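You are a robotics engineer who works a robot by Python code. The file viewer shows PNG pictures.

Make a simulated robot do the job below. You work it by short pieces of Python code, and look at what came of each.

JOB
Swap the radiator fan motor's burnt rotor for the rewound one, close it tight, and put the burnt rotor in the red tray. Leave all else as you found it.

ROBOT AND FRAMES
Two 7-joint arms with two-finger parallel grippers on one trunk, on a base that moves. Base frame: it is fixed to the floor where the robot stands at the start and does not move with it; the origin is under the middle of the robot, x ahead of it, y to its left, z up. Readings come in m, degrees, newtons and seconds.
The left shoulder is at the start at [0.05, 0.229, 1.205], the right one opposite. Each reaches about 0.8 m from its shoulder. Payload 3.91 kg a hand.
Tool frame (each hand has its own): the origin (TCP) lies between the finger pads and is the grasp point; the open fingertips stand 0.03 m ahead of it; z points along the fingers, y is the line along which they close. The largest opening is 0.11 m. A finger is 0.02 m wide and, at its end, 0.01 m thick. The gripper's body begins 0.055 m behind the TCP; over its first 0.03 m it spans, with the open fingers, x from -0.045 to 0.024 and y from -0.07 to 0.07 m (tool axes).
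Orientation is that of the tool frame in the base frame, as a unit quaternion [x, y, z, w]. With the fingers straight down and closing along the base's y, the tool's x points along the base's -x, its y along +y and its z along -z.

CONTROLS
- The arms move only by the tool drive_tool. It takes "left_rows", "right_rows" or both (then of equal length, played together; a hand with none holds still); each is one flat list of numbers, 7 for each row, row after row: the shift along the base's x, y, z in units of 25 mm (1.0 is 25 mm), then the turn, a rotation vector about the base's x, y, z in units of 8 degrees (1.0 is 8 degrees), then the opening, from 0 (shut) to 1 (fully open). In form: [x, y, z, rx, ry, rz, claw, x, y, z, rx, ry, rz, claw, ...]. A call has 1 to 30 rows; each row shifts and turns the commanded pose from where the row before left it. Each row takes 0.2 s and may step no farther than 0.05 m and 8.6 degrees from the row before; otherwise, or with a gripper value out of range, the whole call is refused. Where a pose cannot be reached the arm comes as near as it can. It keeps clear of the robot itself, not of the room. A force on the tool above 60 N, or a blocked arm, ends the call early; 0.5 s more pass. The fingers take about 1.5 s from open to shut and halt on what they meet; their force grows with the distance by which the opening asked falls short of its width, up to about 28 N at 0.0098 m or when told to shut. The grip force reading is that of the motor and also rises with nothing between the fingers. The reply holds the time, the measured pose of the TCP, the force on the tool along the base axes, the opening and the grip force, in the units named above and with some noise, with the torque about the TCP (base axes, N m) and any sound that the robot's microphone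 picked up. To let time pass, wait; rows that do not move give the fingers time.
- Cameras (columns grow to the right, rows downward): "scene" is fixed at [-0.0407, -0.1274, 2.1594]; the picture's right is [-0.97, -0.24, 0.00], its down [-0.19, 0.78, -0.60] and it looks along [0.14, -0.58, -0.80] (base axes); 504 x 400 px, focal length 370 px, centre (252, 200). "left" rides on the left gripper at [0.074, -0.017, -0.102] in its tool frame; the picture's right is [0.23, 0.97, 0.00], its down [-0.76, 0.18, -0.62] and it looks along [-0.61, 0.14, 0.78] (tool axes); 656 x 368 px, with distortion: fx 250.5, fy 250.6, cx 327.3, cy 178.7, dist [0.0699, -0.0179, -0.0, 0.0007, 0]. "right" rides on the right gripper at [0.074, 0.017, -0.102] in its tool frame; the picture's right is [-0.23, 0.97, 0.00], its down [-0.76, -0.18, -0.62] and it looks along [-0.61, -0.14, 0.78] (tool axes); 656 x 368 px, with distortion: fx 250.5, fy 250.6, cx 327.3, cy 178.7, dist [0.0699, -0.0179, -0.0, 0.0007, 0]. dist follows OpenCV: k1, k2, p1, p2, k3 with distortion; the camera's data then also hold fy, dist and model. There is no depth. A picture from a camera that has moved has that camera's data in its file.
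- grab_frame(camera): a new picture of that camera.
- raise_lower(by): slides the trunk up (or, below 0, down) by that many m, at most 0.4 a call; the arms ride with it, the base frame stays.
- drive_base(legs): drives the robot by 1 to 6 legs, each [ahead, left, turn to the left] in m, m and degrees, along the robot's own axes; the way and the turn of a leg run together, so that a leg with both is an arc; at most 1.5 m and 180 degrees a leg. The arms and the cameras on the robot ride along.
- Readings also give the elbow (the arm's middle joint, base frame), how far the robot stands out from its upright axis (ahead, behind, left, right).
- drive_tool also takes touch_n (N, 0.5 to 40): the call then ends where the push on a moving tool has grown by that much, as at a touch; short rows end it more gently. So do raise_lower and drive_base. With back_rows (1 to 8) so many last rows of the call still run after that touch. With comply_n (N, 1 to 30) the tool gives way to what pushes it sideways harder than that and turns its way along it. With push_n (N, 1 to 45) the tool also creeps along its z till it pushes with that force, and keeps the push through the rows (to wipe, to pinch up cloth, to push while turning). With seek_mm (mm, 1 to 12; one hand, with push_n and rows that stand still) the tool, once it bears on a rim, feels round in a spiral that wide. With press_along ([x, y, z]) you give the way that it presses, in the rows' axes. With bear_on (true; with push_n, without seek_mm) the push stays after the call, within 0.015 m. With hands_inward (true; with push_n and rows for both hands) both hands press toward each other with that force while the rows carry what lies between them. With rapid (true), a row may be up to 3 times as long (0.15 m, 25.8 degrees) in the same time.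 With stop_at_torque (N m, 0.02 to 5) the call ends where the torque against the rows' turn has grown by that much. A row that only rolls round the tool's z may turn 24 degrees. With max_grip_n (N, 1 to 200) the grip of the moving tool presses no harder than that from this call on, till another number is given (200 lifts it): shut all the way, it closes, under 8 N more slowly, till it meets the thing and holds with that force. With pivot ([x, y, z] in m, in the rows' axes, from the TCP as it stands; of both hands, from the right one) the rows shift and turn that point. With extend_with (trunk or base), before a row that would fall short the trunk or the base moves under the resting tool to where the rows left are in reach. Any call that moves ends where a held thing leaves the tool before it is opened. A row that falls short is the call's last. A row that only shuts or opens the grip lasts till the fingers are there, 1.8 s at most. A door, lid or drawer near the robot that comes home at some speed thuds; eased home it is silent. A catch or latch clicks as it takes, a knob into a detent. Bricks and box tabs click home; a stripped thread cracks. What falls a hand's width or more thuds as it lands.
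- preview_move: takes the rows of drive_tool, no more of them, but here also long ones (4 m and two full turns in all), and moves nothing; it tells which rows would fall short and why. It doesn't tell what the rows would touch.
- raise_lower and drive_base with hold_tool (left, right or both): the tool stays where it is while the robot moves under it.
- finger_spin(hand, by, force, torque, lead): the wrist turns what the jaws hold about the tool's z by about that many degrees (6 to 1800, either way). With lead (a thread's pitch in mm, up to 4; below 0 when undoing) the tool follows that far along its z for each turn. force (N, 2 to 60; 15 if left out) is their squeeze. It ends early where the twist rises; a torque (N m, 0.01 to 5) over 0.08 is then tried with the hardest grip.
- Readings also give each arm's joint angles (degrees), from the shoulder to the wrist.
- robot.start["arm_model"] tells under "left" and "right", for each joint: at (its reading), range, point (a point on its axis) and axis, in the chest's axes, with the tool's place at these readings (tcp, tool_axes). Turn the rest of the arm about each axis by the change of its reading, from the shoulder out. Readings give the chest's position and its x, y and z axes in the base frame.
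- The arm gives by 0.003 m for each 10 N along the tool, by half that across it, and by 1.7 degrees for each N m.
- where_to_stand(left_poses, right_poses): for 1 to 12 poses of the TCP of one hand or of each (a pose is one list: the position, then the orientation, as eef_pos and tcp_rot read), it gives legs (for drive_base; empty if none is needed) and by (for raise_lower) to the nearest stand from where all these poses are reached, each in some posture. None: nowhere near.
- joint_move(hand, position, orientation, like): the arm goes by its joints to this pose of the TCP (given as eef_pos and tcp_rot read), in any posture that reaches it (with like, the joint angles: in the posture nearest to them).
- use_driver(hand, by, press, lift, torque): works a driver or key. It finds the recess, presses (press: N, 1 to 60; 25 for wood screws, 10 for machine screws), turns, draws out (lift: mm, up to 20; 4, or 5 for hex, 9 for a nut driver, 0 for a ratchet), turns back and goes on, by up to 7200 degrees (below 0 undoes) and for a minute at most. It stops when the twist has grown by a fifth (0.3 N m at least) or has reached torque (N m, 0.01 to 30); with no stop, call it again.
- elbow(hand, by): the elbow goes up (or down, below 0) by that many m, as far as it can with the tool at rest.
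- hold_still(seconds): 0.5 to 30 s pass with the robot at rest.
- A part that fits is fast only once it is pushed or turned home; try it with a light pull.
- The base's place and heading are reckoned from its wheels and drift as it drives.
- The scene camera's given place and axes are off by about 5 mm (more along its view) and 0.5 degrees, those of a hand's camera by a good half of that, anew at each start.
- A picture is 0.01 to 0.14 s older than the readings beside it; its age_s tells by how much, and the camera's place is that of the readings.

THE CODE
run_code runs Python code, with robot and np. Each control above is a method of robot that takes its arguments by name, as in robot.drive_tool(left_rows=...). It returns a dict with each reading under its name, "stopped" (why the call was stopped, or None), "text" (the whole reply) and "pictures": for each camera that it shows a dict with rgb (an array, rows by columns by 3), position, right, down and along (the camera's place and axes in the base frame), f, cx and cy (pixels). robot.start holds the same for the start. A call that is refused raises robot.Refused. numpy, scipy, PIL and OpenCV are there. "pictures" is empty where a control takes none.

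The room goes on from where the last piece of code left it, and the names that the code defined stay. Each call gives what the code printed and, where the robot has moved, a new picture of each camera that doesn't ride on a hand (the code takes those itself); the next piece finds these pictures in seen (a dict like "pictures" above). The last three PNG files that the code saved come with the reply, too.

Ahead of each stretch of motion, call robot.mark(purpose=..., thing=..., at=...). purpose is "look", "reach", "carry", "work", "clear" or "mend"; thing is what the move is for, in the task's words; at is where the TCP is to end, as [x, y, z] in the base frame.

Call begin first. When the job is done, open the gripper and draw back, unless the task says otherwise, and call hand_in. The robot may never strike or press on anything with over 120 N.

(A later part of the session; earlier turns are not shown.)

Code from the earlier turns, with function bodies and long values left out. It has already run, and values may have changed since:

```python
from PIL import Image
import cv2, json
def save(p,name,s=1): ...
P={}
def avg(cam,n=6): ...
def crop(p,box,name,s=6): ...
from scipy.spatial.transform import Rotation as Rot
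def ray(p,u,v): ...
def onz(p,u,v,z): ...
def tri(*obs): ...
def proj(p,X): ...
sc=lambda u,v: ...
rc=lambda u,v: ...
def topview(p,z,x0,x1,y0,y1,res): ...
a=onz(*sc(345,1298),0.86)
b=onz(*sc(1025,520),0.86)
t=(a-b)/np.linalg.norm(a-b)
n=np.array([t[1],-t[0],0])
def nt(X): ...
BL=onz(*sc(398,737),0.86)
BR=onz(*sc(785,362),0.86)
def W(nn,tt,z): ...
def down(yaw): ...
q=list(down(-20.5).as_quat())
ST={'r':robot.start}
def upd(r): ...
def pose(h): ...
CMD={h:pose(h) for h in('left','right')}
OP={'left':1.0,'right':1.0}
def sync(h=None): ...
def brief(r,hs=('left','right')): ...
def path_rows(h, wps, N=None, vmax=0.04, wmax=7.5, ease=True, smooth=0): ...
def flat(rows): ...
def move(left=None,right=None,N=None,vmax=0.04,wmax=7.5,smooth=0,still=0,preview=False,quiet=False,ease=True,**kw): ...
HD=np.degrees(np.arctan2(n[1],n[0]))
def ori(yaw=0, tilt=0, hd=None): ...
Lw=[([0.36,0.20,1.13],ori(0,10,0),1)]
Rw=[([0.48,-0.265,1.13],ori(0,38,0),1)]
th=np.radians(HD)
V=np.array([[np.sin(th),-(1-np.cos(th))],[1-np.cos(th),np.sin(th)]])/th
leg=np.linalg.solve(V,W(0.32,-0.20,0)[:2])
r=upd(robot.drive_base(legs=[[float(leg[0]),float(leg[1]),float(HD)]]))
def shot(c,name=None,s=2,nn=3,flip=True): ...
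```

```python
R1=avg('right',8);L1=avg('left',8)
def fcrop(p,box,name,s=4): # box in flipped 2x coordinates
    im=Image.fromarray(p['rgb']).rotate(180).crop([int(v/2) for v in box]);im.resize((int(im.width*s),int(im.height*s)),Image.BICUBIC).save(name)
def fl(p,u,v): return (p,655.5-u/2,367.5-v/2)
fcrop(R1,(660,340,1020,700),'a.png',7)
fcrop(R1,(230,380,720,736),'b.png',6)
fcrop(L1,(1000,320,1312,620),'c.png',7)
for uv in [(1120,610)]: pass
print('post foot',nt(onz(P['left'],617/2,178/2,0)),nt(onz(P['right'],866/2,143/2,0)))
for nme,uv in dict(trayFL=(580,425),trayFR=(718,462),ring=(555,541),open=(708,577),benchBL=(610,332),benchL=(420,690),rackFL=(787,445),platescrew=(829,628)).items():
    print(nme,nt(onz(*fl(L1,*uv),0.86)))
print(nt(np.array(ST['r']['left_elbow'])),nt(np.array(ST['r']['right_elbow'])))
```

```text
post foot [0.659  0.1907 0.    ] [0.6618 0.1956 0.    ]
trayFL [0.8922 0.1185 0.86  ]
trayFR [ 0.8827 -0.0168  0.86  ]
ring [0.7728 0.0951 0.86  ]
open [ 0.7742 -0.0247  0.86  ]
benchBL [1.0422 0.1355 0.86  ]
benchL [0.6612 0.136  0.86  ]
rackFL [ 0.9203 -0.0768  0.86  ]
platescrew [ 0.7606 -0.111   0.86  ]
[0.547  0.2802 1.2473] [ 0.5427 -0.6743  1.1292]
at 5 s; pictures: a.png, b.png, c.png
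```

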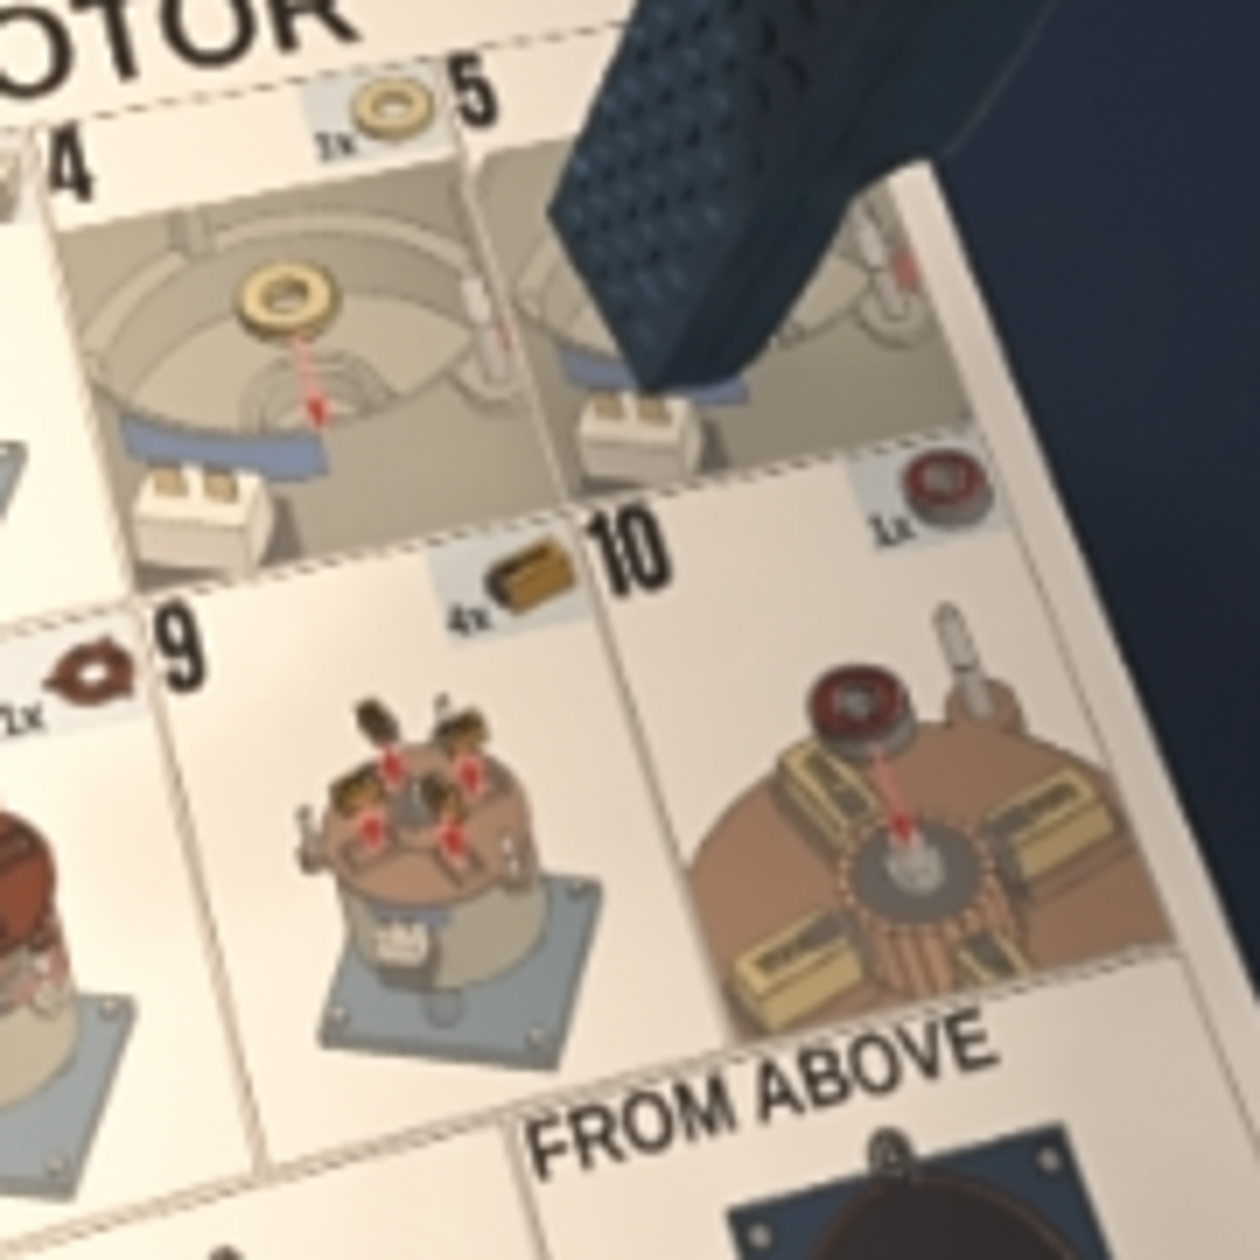

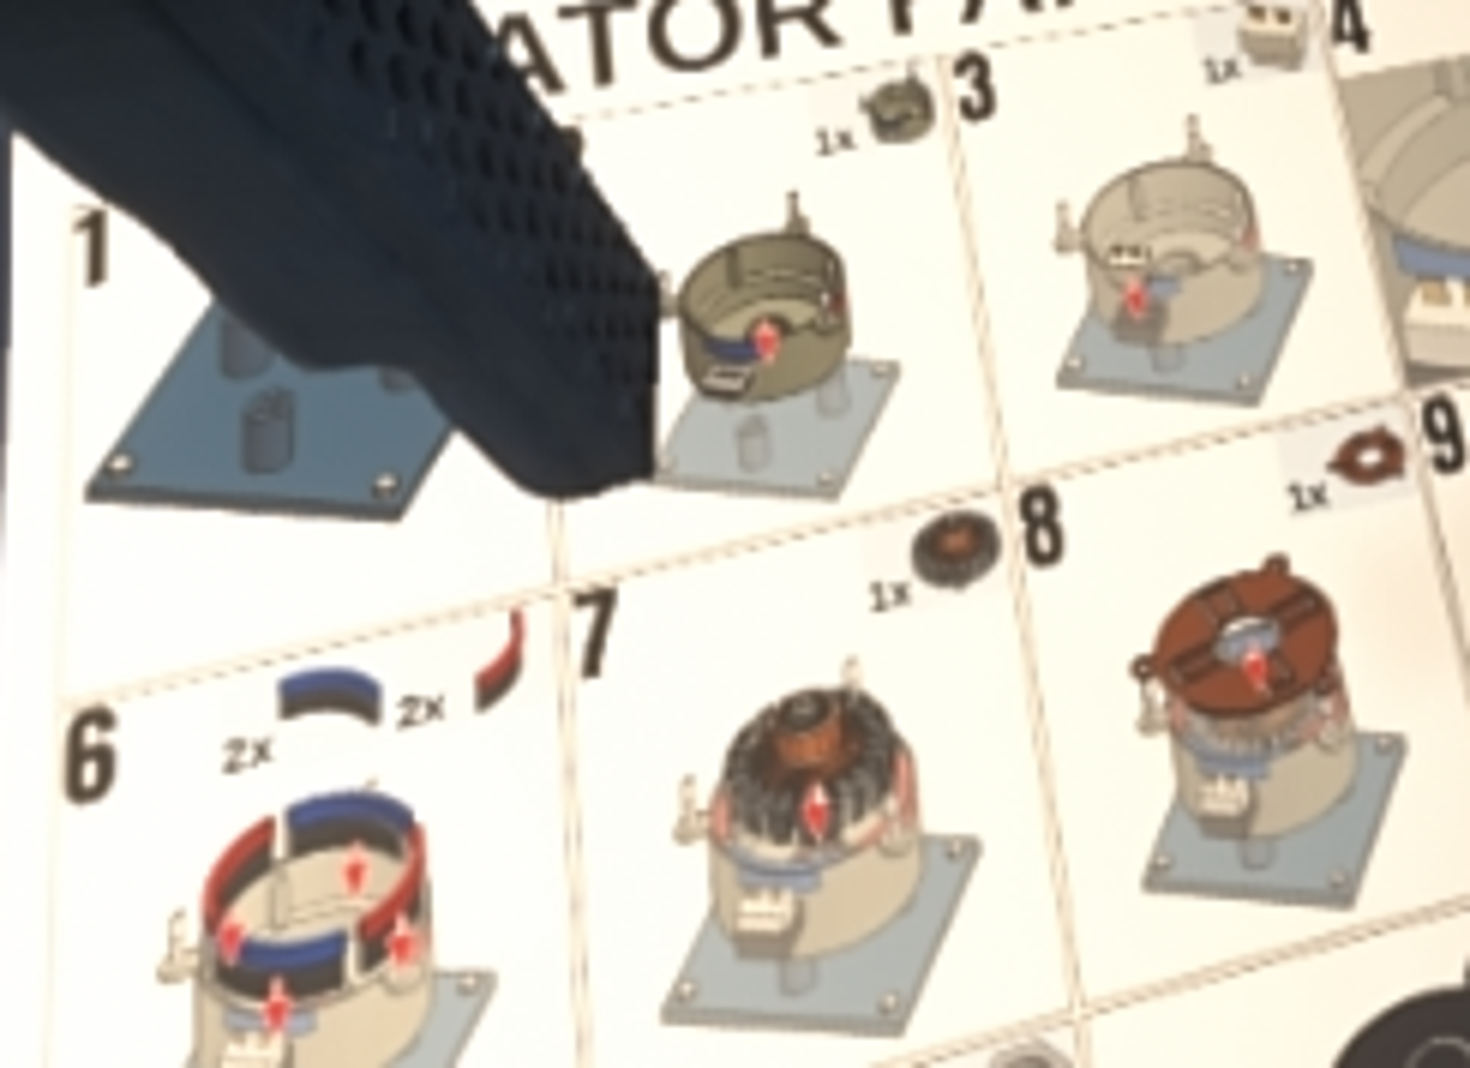

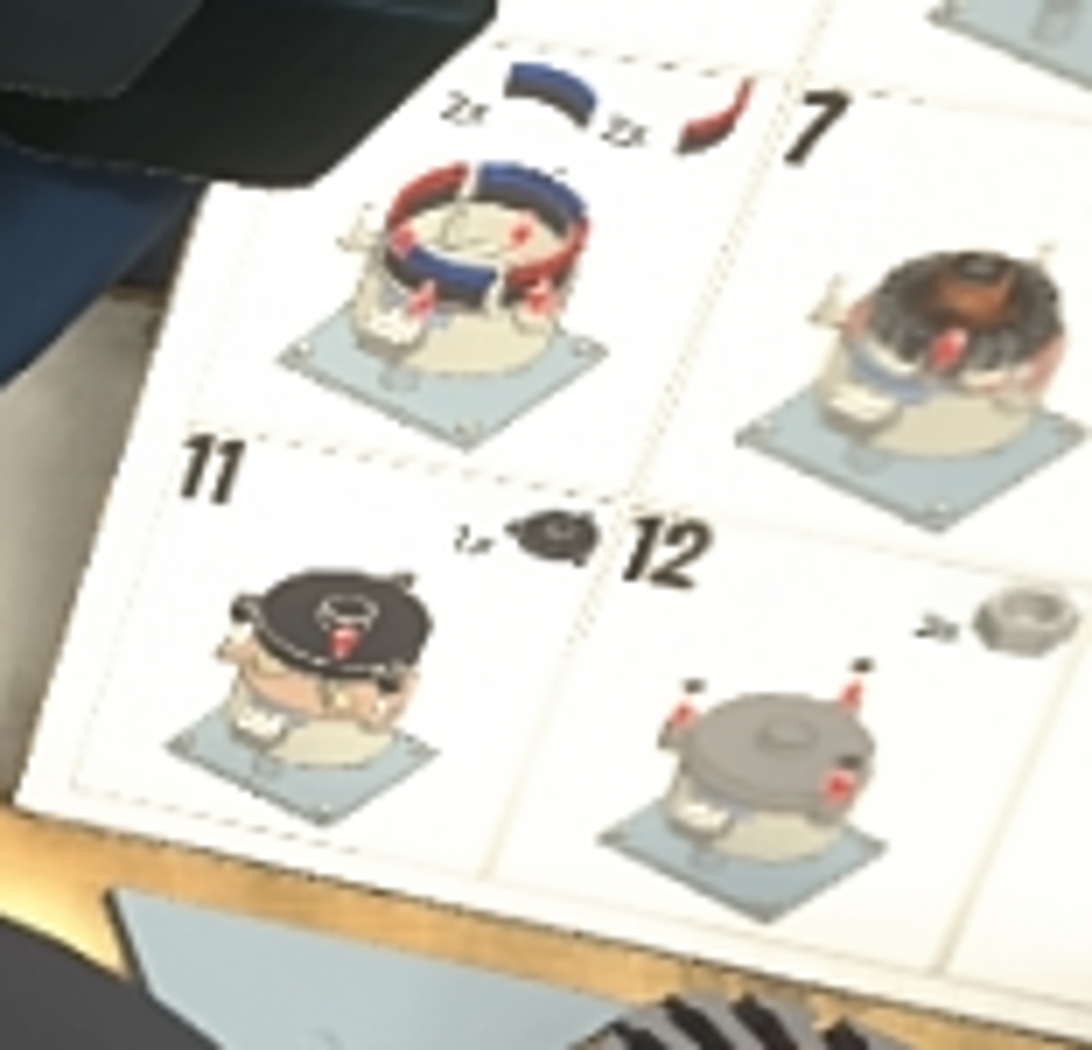

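```python
print('cam',nt(np.array(L1['position'])))
for uv in [(0,85),(200,372),(420,672),(0,335),(390,730),(0,480)]:
    o,d=ray(*fl(L1,*uv));d=nt(d);o=nt(o);print(uv,'az',np.degrees(np.arctan2(d[1],d[0])), 'at t=.18',o+d*(0.18-o[1])/d[1])
for uv in [(607,180),(625,182)]: print(nt(onz(P['left'],uv[0]/2,uv[1]/2,0)))
for nme,a_,b_ in [('nutL',fl(L1,888,702),sc(349,988)),('nutB',fl(L1,972,556),sc(331,843)),('boss',fl(L1,1016,674),sc(387,888))]:
    X,e=tri(a_,b_);print(nme,nt(X),e)
Lobs=(W(0.63,0.035,1.045),ori(-62,60),1)
Rw=[(W(0.70,-0.42,1.09),ori(0,8),1)]
move(left=[Lobs],right=Rw,preview=True)
```

```text
cam [ 0.5864 -0.0161  1.2187]
(0, 85) az 61.06039657717598 at t=.18 [0.6948 0.18   1.1766]
(200, 372) az 61.87680245561909 at t=.18 [0.6912 0.18   1.0825]
(420, 672) az 62.12558789275033 at t=.18 [0.6901 0.18   0.773 ]
(0, 335) az 69.95358997381251 at t=.18 [0.6579 0.18   1.1239]
(390, 730) az 71.19383378870776 at t=.18 [0.6532 0.18   0.7702]
(0, 480) az 76.2025753613691 at t=.18 [0.6345 0.18   1.0899]
[0.6757 0.1741 0.    ]
[0.6564 0.2106 0.    ]
nutL [ 0.6786 -0.1025  0.9759] [0.0018, 0.0018]
nutB [ 0.7652 -0.1564  0.9709] [0.0001, 0.0001]
boss [ 0.7054 -0.1572  0.9791] [0.0003, 0.0003]
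12 left hand would fall short: row 6, 7, 8, 9, 10, 12 (row 6: joint 4 at its end (1 is at the shoulder); short by 0.011 m and 7.0 degrees; another posture of the arm reaches the last pose; with extend_with the robot looks for a place from which the rows are in reach)
at 5 s; pictures: scene
```

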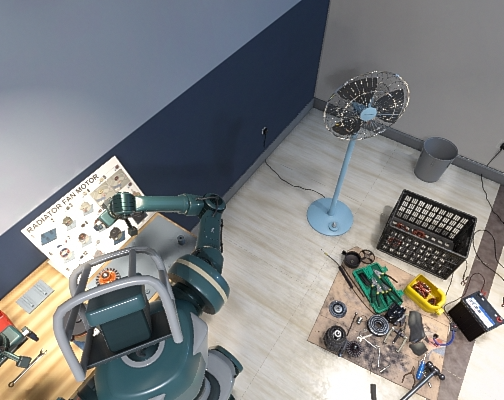

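```python
AM=robot.start['arm_model']
def fk(h,q,r=None):
    r=r or ST['r'];m=AM[h];R=Rot.identity();T=np.zeros(3);pts=[]
    for i in range(7):
        p=R.apply(m['point'][i])+T;a=R.apply(m['axis'][i]);pts.append(p)
        Ri=Rot.from_rotvec(a/np.linalg.norm(a)*np.radians(q[i]-m['at'][i]));R=Ri*R;T=Ri.apply(T-p)+p
    pts.append(R.apply(m['tcp'])+T)
    C=np.array(r['chest axes']).T;c=np.array(r['chest position'])
    return np.array(pts)@C.T+c, Rot.from_matrix(C@R.as_matrix()@np.array(m['tool_axes']).T)
for h in('left','right'):
    pts,R=fk(h,ST['r'][h+'_joint angles']);print(np.array([nt(p) for p in pts]),nt(pose(h)[0]),np.degrees((R*pose(h)[1].inv()).magnitude()))
for j4 in(2,10,30,130,144):
    q=list(ST['r']['left_joint angles']);q[3]=j4;pts,_=fk('left',q);print(j4,np.linalg.norm(pts[5]-pts[1]))
for tcp,yaw,tl in [((0.625,0.045,1.04),-72,60),((0.61,0.05,1.04),-70,58),((0.63,0.03,1.03),-72,55)]:
    R=ori(yaw,tl);print('wrist',nt(W(*tcp)-0.19*R.apply([0,0,1])),'cam',nt(W(*tcp)+R.apply([0.074,-0.017,-0.102])))
    move(left=[(W(0.665,0.02,1.09),ori(-55,25),1),(W(*tcp),R,1)],preview=True,smooth=2)
```

```text
[[ 0.3684 -0.0361  1.2055]
 [ 0.3677  0.0283  1.2055]
 [ 0.4168  0.1065  1.2167]
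 [ 0.5469  0.2781  1.2497]
 [ 0.5907  0.1943  1.2759]
 [ 0.6459  0.0026  1.3179]
 [ 0.6552  0.0026  1.2637]
 [ 0.6783  0.0028  1.1307]] [0.6774 0.0028 1.1309] 0.16066035132479298
[[ 0.3724 -0.3653  1.2055]
 [ 0.3732 -0.4297  1.2054]
 [ 0.4202 -0.5057  1.1798]
 [ 0.5462 -0.676   1.1286]
 [ 0.6033 -0.6135  1.1782]
 [ 0.6874 -0.4601  1.2831]
 [ 0.7212 -0.46    1.2397]
 [ 0.8042 -0.4599  1.1332]] [ 0.8036 -0.4603  1.1336] 0.06749629611549628
2 0.6105891143641916
10 0.6111483630852411
30 0.599553866260448
130 0.29417541975950934
144 0.22673032927155978
wrist [0.5742 0.2015 1.135 ] cam [0.5701 0.1589 1.0269]
14 left hand would fall short: row 9, 10, 11, 12, 13, 14 (row 9: joint 7 at its end (1 is at the shoulder); short by 0.009 m and 6.0 degrees; another posture of the arm reaches the last pose; with extend_with the robot looks for a place from which the rows are in reach)
wrist [0.5549 0.2014 1.1407] cam [0.551  0.1623 1.0313]
14 left hand would fall short: row 9, 10, 11, 12, 13, 14 (row 9: joint 7 at its end (1 is at the shoulder); short by 0.01 m and 6.0 degrees; another posture of the arm reaches the last pose; with extend_with the robot looks for a place from which the rows are in reach)
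wrist [0.5819 0.178  1.139 ] cam [0.5749 0.1446 1.0279]
14 left hand would fall short: row 9, 10, 11, 12, 13, 14 (row 9: joint 7 at its end (1 is at the shoulder); short by 0.007 m and 5.0 degrees; another posture of the arm reaches the last pose; with extend_with the robot looks for a place from which the rows are in reach)
at 5 s; pictures: scene
```

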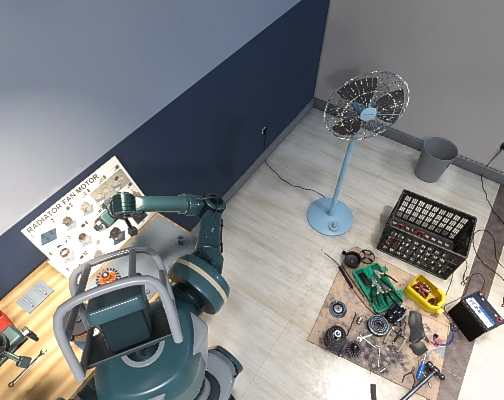

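```python
def camrel(h,p,r=None):
    r=r or ST['r'];P0=np.array(r[h+'_eef_pos']);R=Rot.from_quat(r[h+'_tcp_rot'])
    return R.inv().apply(np.array(p['position'])-P0),R.inv().apply(np.array([p['right'],p['down'],p['along']]))
CR={'left':camrel('left',L1),'right':camrel('right',R1)};print(CR)
def vcam(h,p,R):
    q=dict(L1);q['position']=p+R.apply(CR[h][0]);q['right'],q['down'],q['along']=R.apply(CR[h][1]);return q
def fproj(p,X):
    uv=proj(p,X);return np.c_[(655.5-uv[:,0])*2,(367.5-uv[:,1])*2]
pts=np.array([W(0.707,-0.158,0.98),W(0.707,-0.158,1.04),W(0.707,-0.158,0.92),W(0.64,-0.158,0.98),W(0.77,-0.158,0.98)])
for tcp,yaw,tl,roll in [((0.625,0.045,1.04),-72,60,-15),((0.61,0.04,1.04),-70,58,-20),((0.61,0.03,1.04),-70,55,-25)]:
    R=ori(yaw,tl)*Rot.from_euler('z',roll,degrees=True);print('wrist',nt(W(*tcp)-0.19*R.apply([0,0,1])));print(fproj(vcam('left',W(*tcp),R),pts).round())
    move(left=[(W(0.665,0.02,1.09),ori(-55,25)*Rot.from_euler('z',roll,degrees=True),1),(W(*tcp),R,1)],preview=True,smooth=2)
```

```text
{'left': (array([ 0.0747, -0.0184, -0.1022]), array([[ 0.2293,  0.9734, -0.0023],
       [-0.7625,  0.1782, -0.622 ],
       [-0.605 ,  0.1443,  0.783 ]])), 'right': (array([ 0.0741,  0.0172, -0.103 ]), array([[-0.2263,  0.9741,  0.0006],
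       [-0.7608, -0.1763, -0.6244],
       [-0.6081, -0.1417,  0.781 ]]))}
wrist [0.5742 0.2015 1.135 ]
[[677. 520.]
 [713. 437.]
 [640. 607.]
 [767. 573.]
 [610. 481.]]
12 left hand would fall short: row 8, 9, 10, 11, 12 (row 8: joint 7 at its end (1 is at the shoulder); short by 0.006 m and 4.0 degrees; another posture of the arm reaches the last pose; with extend_with the robot looks for a place from which the rows are in reach)
wrist [0.5549 0.1914 1.1407]
[[680. 505.]
 [721. 426.]
 [639. 586.]
 [762. 563.]
 [621. 463.]]
12 left hand would fall short: row 9, 10, 11, 12 (row 9: joint 7 at its end (1 is at the shoulder); short by 0.015 m and 7.0 degrees; another posture of the arm reaches the last pose; with extend_with the robot looks for a place from which the rows are in reach)
wrist [0.5568 0.1763 1.149 ]
[[691. 490.]
 [737. 413.]
 [645. 567.]
 [769. 556.]
 [635. 444.]]
11 left hand would fall short: row 9, 10, 11 (row 9: joint 7 at its end (1 is at the shoulder); short by 0.016 m and 7.0 degrees; another posture of the arm reaches the last pose; with extend_with the robot looks for a place from which the rows are in reach)
at 5 s; pictures: scene
```

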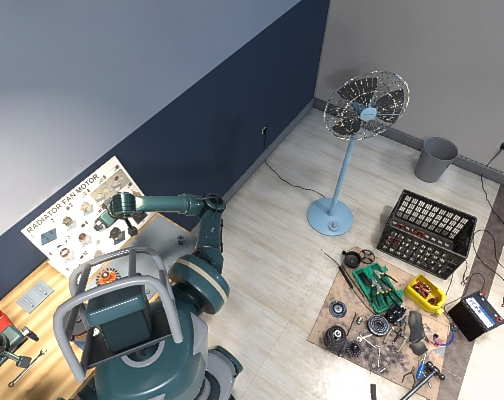

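```python
from scipy.optimize import least_squares
def ik(h,p,R,q0=None,w=2e-4):
    q0=np.array(ST['r'][h+'_joint angles'] if q0 is None else q0,float)
    def f(q):
        pts,Rq=fk(h,q);return np.r_[(pts[-1]-p)*10,(Rq*R.inv()).as_rotvec()*2,(q-q0)*w]
    s=least_squares(f,q0);pts,_=fk(h,s.x);return s.x,nt(pts[3]),np.linalg.norm(s.fun[:6])
for tcp,yaw,tl,roll in [((0.61,0.04,1.04),-70,58,-20),((0.61,0.04,1.04),-70,58,-50),((0.62,0.05,1.04),-60,45,-40),((0.62,0.05,1.04),-60,45,-60)]:
    R=ori(yaw,tl)*Rot.from_euler('z',roll,degrees=True);print(ik('left',W(*tcp),R));print(fproj(vcam('left',W(*tcp),R),pts).round().tolist())
    move(left=[(W(0.665,0.02,1.09),ori(-55,25)*Rot.from_euler('z',roll,degrees=True),1),(W(*tcp),R,1)],preview=True,smooth=2)
```

```text
(array([ 115.9522,  110.53  , -126.7302,  137.8872,  -58.0314,   48.629 ,
       -219.4427]), array([0.285 , 0.3233, 1.1538]), np.float64(0.000351952700740611))
[[680.0, 505.0], [721.0, 426.0], [639.0, 586.0], [762.0, 563.0], [621.0, 463.0]]
12 left hand would fall short: row 9, 10, 11, 12 (row 9: joint 7 at its end (1 is at the shoulder); short by 0.015 m and 7.0 degrees; another posture of the arm reaches the last pose; with extend_with the robot looks for a place from which the rows are in reach)
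(array([ 110.062 ,  109.1593, -122.2243,  137.8923,  -55.9342,   46.5387,
       -191.2808]), array([0.2871, 0.3257, 1.1661]), np.float64(0.0003000892161994303))
[[729.0, 530.0], [804.0, 475.0], [660.0, 582.0], [777.0, 628.0], [698.0, 464.0]]
9 left hand would fall short: row 9 (row 9: joint 3, 7 at its end (1 is at the shoulder); short by 0.006 m and 3.0 degrees; another posture of the arm reaches the last pose; with extend_with the robot looks for a place from which the rows are in reach)
(array([  98.1342,  105.2715, -105.2758,  142.7194,  -75.1025,   46.7155,
       -172.106 ]), array([0.3023, 0.3317, 1.1914]), np.float64(0.00025628845130598794))
[[834.0, 526.0], [904.0, 456.0], [773.0, 590.0], [908.0, 627.0], [787.0, 461.0]]
8 every row is in reach
(array([  97.1113,  105.2001, -104.3938,  142.7218,  -74.9487,   46.4393,
       -152.2056]), array([0.3025, 0.3318, 1.1929]), np.float64(0.0002117024251372343))
[[868.0, 597.0], [969.0, 549.0], [784.0, 637.0], [911.0, 733.0], [841.0, 513.0]]
7 every row is in reach
at 5 s; pictures: scene
```

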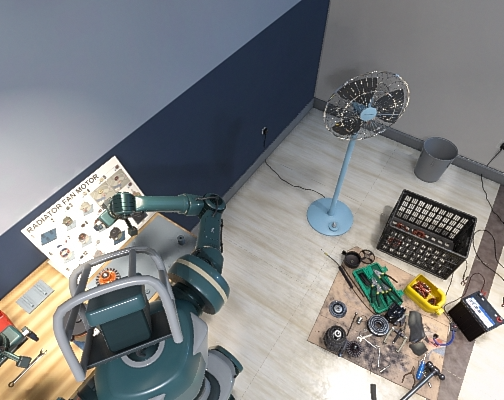

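```python
for tcp,yaw,tl,roll in [((0.62,0.04,1.04),-72,48,-60),((0.62,0.04,1.04),-72,45,-55),((0.625,0.035,1.05),-75,45,-65)]:
    R=ori(yaw,tl)*Rot.from_euler('z',roll,degrees=True);print(ik('left',W(*tcp),R));print(fproj(vcam('left',W(*tcp),R),pts).round().tolist(),'wrist',nt(W(*tcp)-0.19*R.apply([0,0,1])),'cam',nt(W(*tcp)+R.apply(CR['left'][0])))
    move(left=[(W(*tcp),R,1)],right=Rw,preview=True)
```

```text
(array([  96.7322,  101.0442, -105.3924,  137.7004,  -62.2636,   48.6893,
       -170.4596]), array([0.3244, 0.3358, 1.1956]), np.float64(0.00023923888375625098))
[[799.0, 521.0], [886.0, 472.0], [726.0, 563.0], [840.0, 632.0], [773.0, 447.0]] wrist [0.5764 0.1743 1.1671] cam [0.5219 0.103  1.0924]
8 every row is in reach
(array([  95.5456,   99.8126, -102.7086,  138.2938,  -65.3061,   50.4919,
       -171.1349]), array([0.3309, 0.3367, 1.1979]), np.float64(0.00023350488476675657))
[[806.0, 500.0], [886.0, 443.0], [737.0, 549.0], [856.0, 605.0], [772.0, 429.0]] wrist [0.5785 0.1678 1.1744] cam [0.5234 0.1052 1.0926]
7 every row is in reach
(array([  94.3406,   97.1628,  -99.1373,  136.798 ,  -62.3935,   52.5596,
       -162.5573]), array([0.3451, 0.3381, 1.201 ]), np.float64(0.00020697149848354594))
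[[801.0, 520.0], [891.0, 475.0], [728.0, 557.0], [834.0, 636.0], [780.0, 442.0]] wrist [0.5902 0.1648 1.1844] cam [0.5307 0.0954 1.1117]
7 every row is in reach
at 5 s; pictures: scene
```

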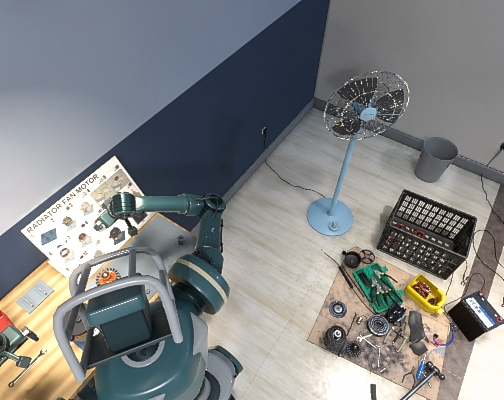

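```python
tcp,yaw,tl,roll=(0.615,0.035,1.04),-76,54,-68
R=ori(yaw,tl)*Rot.from_euler('z',roll,degrees=True);print(ik('left',W(*tcp),R));print(fproj(vcam('left',W(*tcp),R),pts).round().tolist(),'wrist',nt(W(*tcp)-0.19*R.apply([0,0,1])),'cam',nt(W(*tcp)+R.apply(CR['left'][0])))
Lobs=(W(*tcp),R,1)
Rw=[(W(0.66,-0.41,1.04),ori(0,0),1)]
r=move(left=[Lobs],right=Rw,preview=True)
if 'every row' in r['text']:
    robot.mark(purpose='reach',thing='nuts of the radiator fan motor',at=list(Rw[0][0]))
    r=move(left=[Lobs],right=Rw,N=9);print(nt(np.array(r['left_elbow'])))
    R2=shot('right','a.png',nn=5);L2=shot('left','b.png',nn=5)
```

```text
(array([  98.5723,  101.6952, -110.3744,  135.7199,  -53.1979,   47.8228,
       -175.1005]), array([0.321 , 0.3351, 1.1921]), np.float64(0.00025592490695925166))
[[762.0, 517.0], [852.0, 481.0], [685.0, 549.0], [784.0, 627.0], [747.0, 443.0]] wrist [0.5778 0.1841 1.1517] cam [0.5196 0.103  1.0912]
8 every row is in reach
t 7.7 stopped: None
  left nt [0.615  0.0346 1.0391] F [-0.1, 0.1, -0.3] T [-0.05, -0.01, -0.01] gap 0.1101 gf 0.1 J [112.5, 102.9, -123.0, 135.7, -56.5, 50.0, -172.2]
  right nt [ 0.6594 -0.4096  1.0368] F [-1.3, 0.1, -0.3] T [0.01, -0.01, 0.04] gap 0.1101 gf 0.0 J [70.3, 57.8, -63.1, 131.5, -91.2, 104.1, -108.4]
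  > left joints allow a turn about the tool's z of: [0.0, -350.0]
  > right joints allow a turn about the tool's z of: [280.0, -60.0]
[0.3174 0.3344 1.1749]
at 8 s; pictures: scene, a.png, b.png
```

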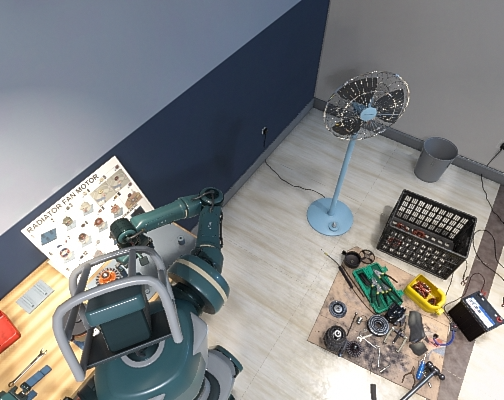

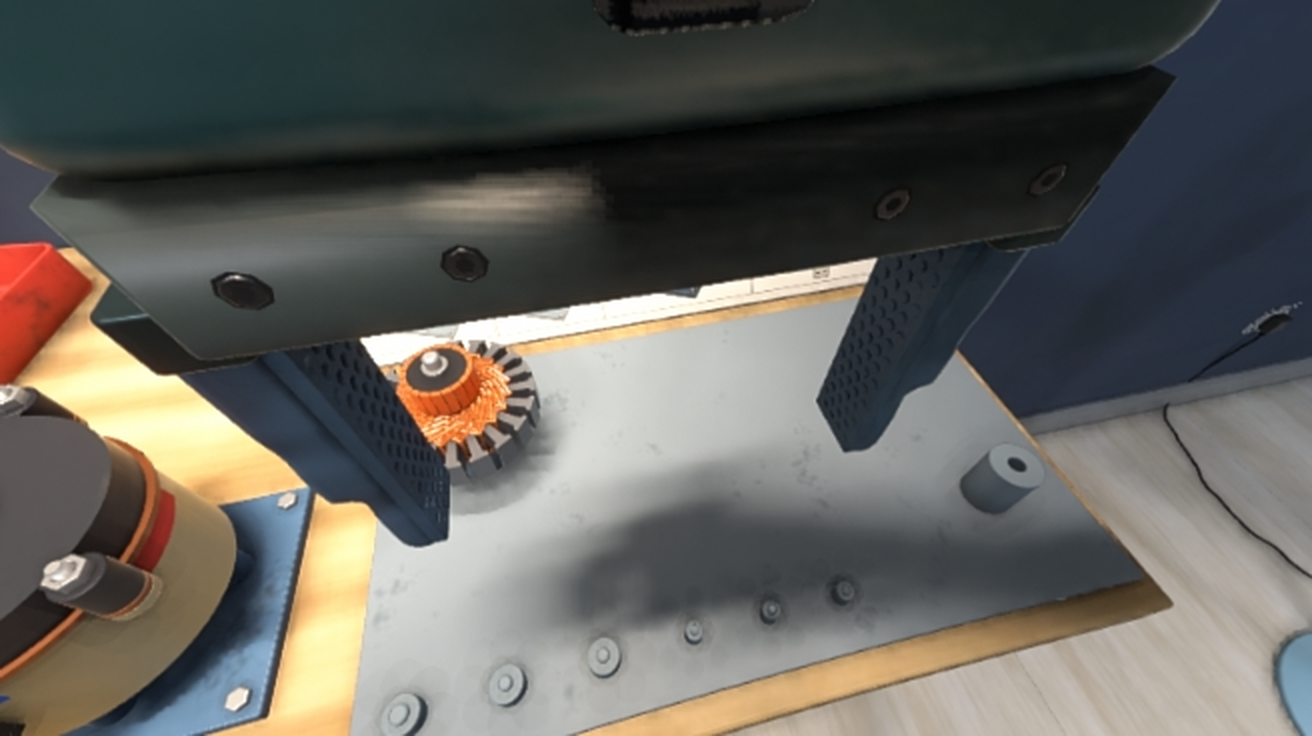

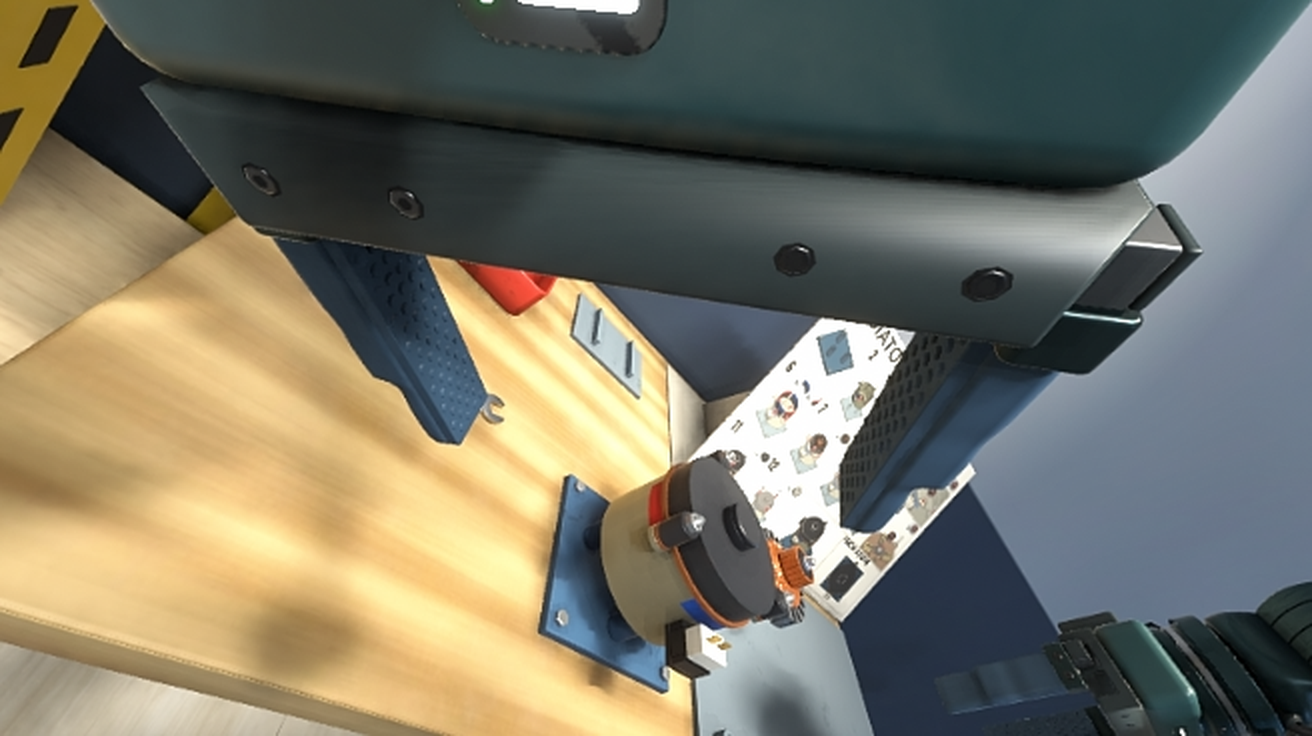

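```python
def gcrop(p,box,name,s=8,grid=10):
    # raw-pixel box (u0,v0,u1,v1), shown upside down (world upright); ticks give raw pixel coordinates
    u0,v0,u1,v1=box
    im=cv2.resize(p['rgb'][v0:v1,u0:u1],None,fx=s,fy=s,interpolation=cv2.INTER_CUBIC)[::-1,::-1].copy()
    for u in range(-(-u0//grid)*grid,u1,grid):
        x=int((u1-0.5-u)*s);cv2.line(im,(x,0),(x,8),(255,255,0),1);cv2.putText(im,str(u),(x-12,20),0,0.4,(255,255,0),1)
    for v in range(-(-v0//grid)*grid,v1,grid):
        y=int((v1-0.5-v)*s);cv2.line(im,(0,y),(8,y),(255,255,0),1);cv2.putText(im,str(v),(10,y+4),0,0.4,(255,255,0),1)
    Image.fromarray(im).save(name)
    return lambda x,y:(p,u1-0.5-x/s,v1-0.5-y/s)
gR2=gcrop(R2,(490,0,656,190),'a.png',7)
gL2=gcrop(L2,(240,10,400,160),'b.png',8)
gR2b=gcrop(R2,(120,0,480,210),'c.png',4,20)
print(ST['r']['chest position'])
```

```text
[0.2287, -0.3025, 1.2068]
at 8 s; pictures: a.png, b.png, c.png
```

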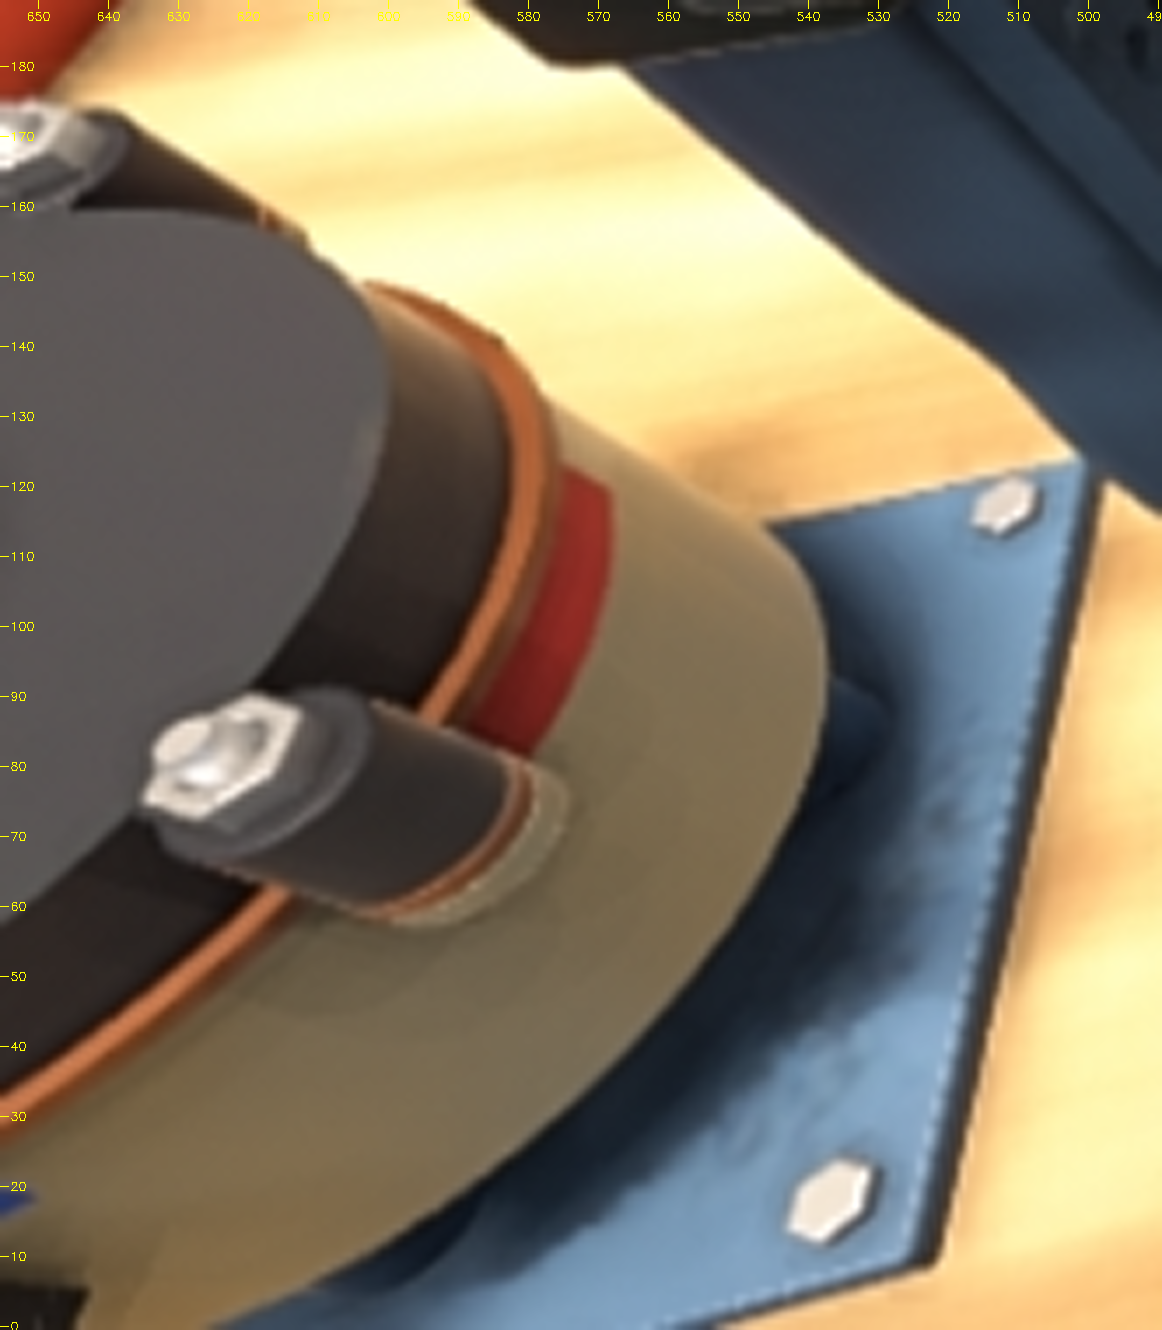

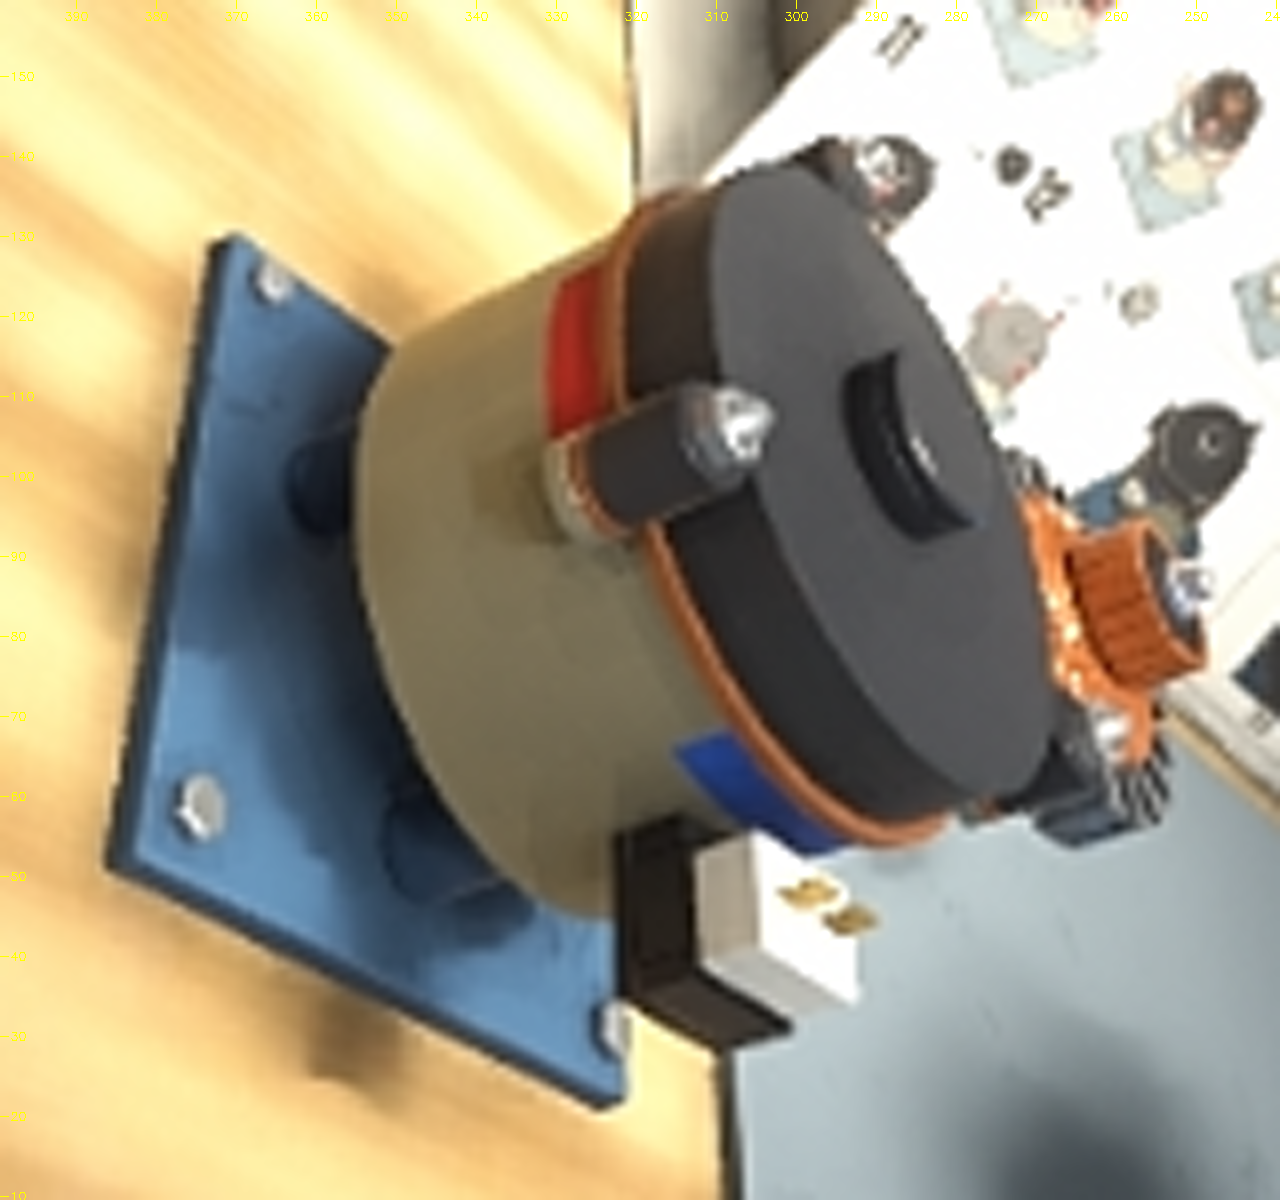

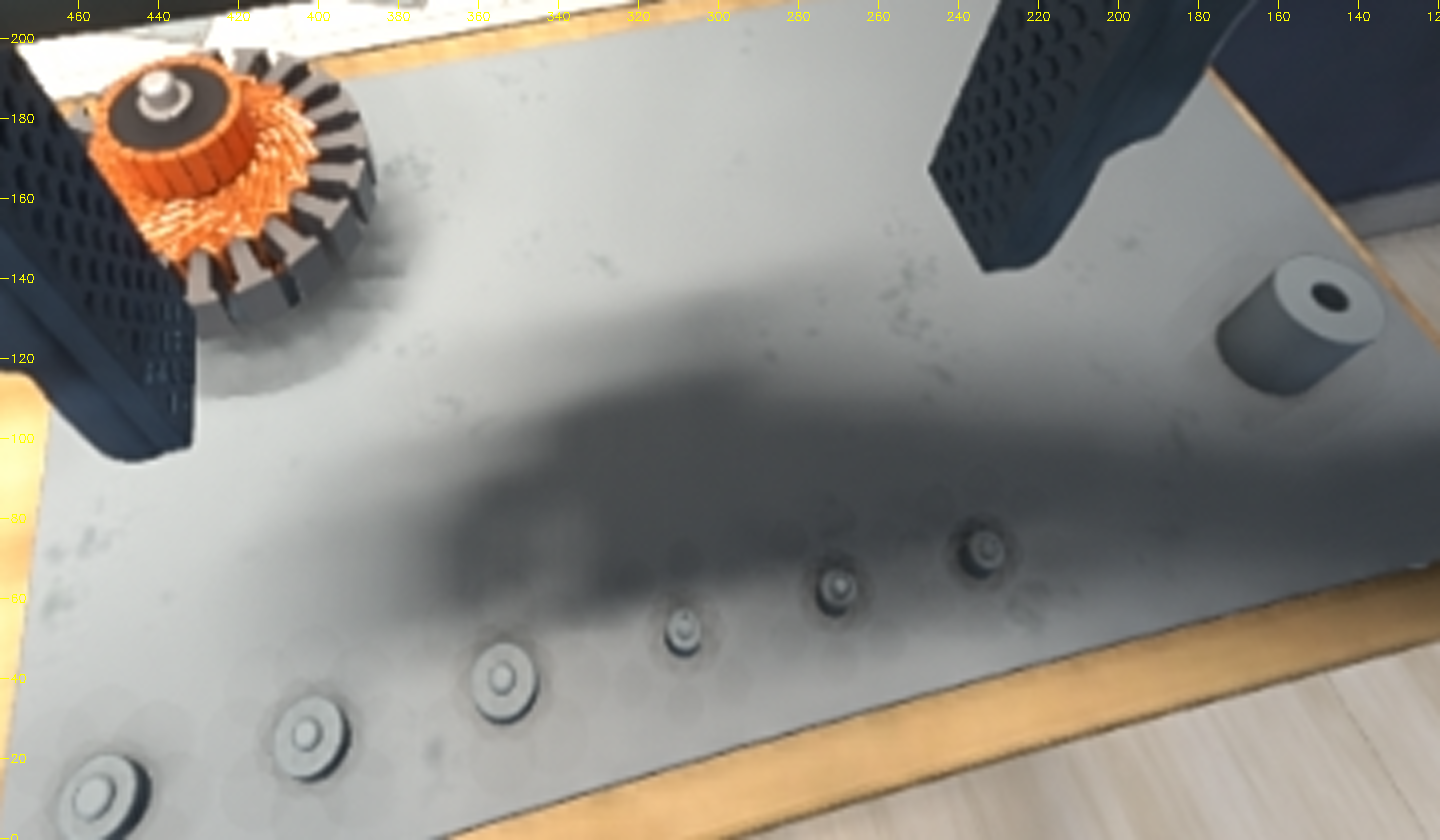

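```python
VW={}
def view(key,h='right',nn=6):
    p=avg(h,nn);r=ST['r'];p['tcp']=np.array(r[h+'_eef_pos']);p['R']=Rot.from_quat(r[h+'_tcp_rot']);p['gap']=r[h+'_finger_gap'];VW[key]=p
    return p
def show(p,name,s=2):
    Image.fromarray(p['rgb']).rotate(180).resize((int(656*s),int(368*s)),Image.LANCZOS).save(name)
r=robot.grab_frame(camera='right');print(r['text'])
print(tri(gR2(180,738),gL2(1122,712)))
X,e=tri(gR2(180,738),gL2(1122,712));print(nt(X))
X,e=tri(gR2(830,1200),gL2(612,1027));print(nt(X),e)
X,e=tri(gR2b(157,82),gL2(1203,575));print(nt(X),e)
sync('right')
robot.mark(purpose='reach',thing='nuts of the radiator fan motor',at=list(W(0.675,-0.213,1.035)))
r=move(right=[(W(0.668,-0.30,1.035),ori(0,0),0.7)],still=2)
R3=view('R3');show(R3,'a.png')
```

```text
taken
(array([ 0.5658, -0.4444,  0.9681]), [0.0008, 0.0008])
[ 0.6865 -0.2151  0.9681]
[ 0.6621 -0.2139  0.8628] [0.0006, 0.0006]
[ 0.7662 -0.3211  0.9534] [0.0014, 0.0014]
t 9.0 stopped: None
  right nt [ 0.6681 -0.3019  1.0391] F [0.3, 0.3, 0.3] T [0.03, 0.03, -0.01] gap 0.0771 gf 0.0 J [82.0, 36.3, -77.3, 123.7, -91.1, 100.6, -92.6]
  > right joints allow a turn about the tool's z of: [260.0, -80.0]
at 9 s; pictures: scene, a.png
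```

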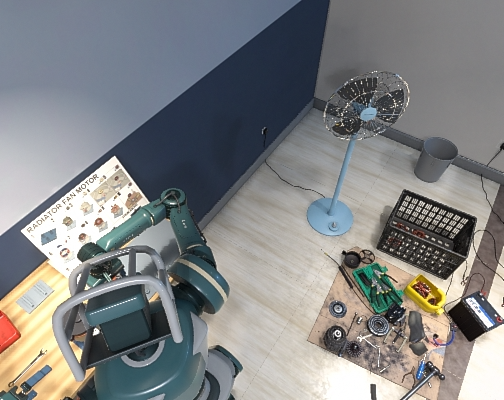

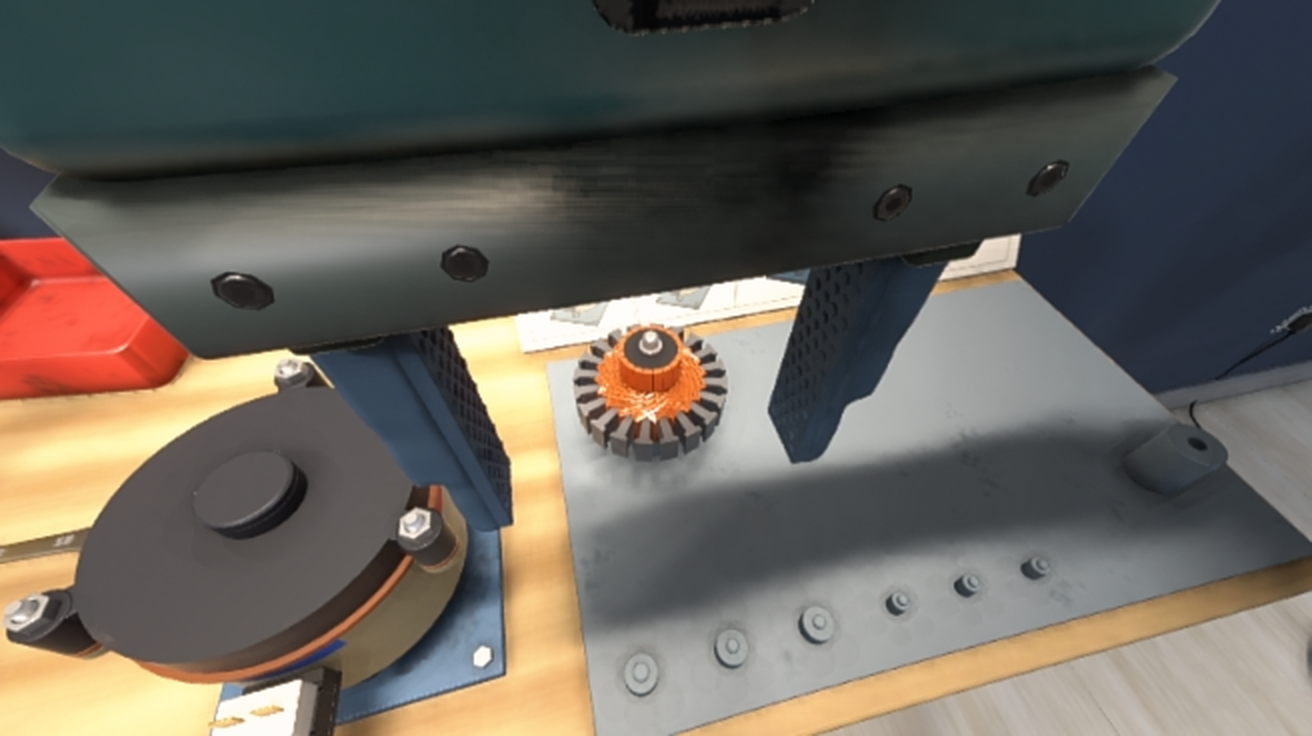

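```python
a=np.array([nt(np.array(robot.grab_frame(camera='right')['pictures']['right']['position'])) for i in range(8)]);print(a.mean(0),a.std(0))
print(nt(R3['tcp']+R3['R'].apply(CR['right'][0])),ST['r']['chest position'],np.degrees((R3['R']*ori().inv()).as_rotvec()))
gR3=gcrop(R3,(385,0,656,200),'a.png',5)
gR3b=gcrop(R3,(30,0,400,220),'b.png',4,20)
gR3c=gcrop(R3,(420,75,480,135),'c.png',16)
```

```text
[ 0.5951 -0.2831  1.1414] [0. 0. 0.]
[ 0.5939 -0.2837  1.1419] [0.2268, -0.3018, 1.2069] [-0.451   0.0826 -0.2209]
at 9 s; pictures: a.png, b.png, c.png
```

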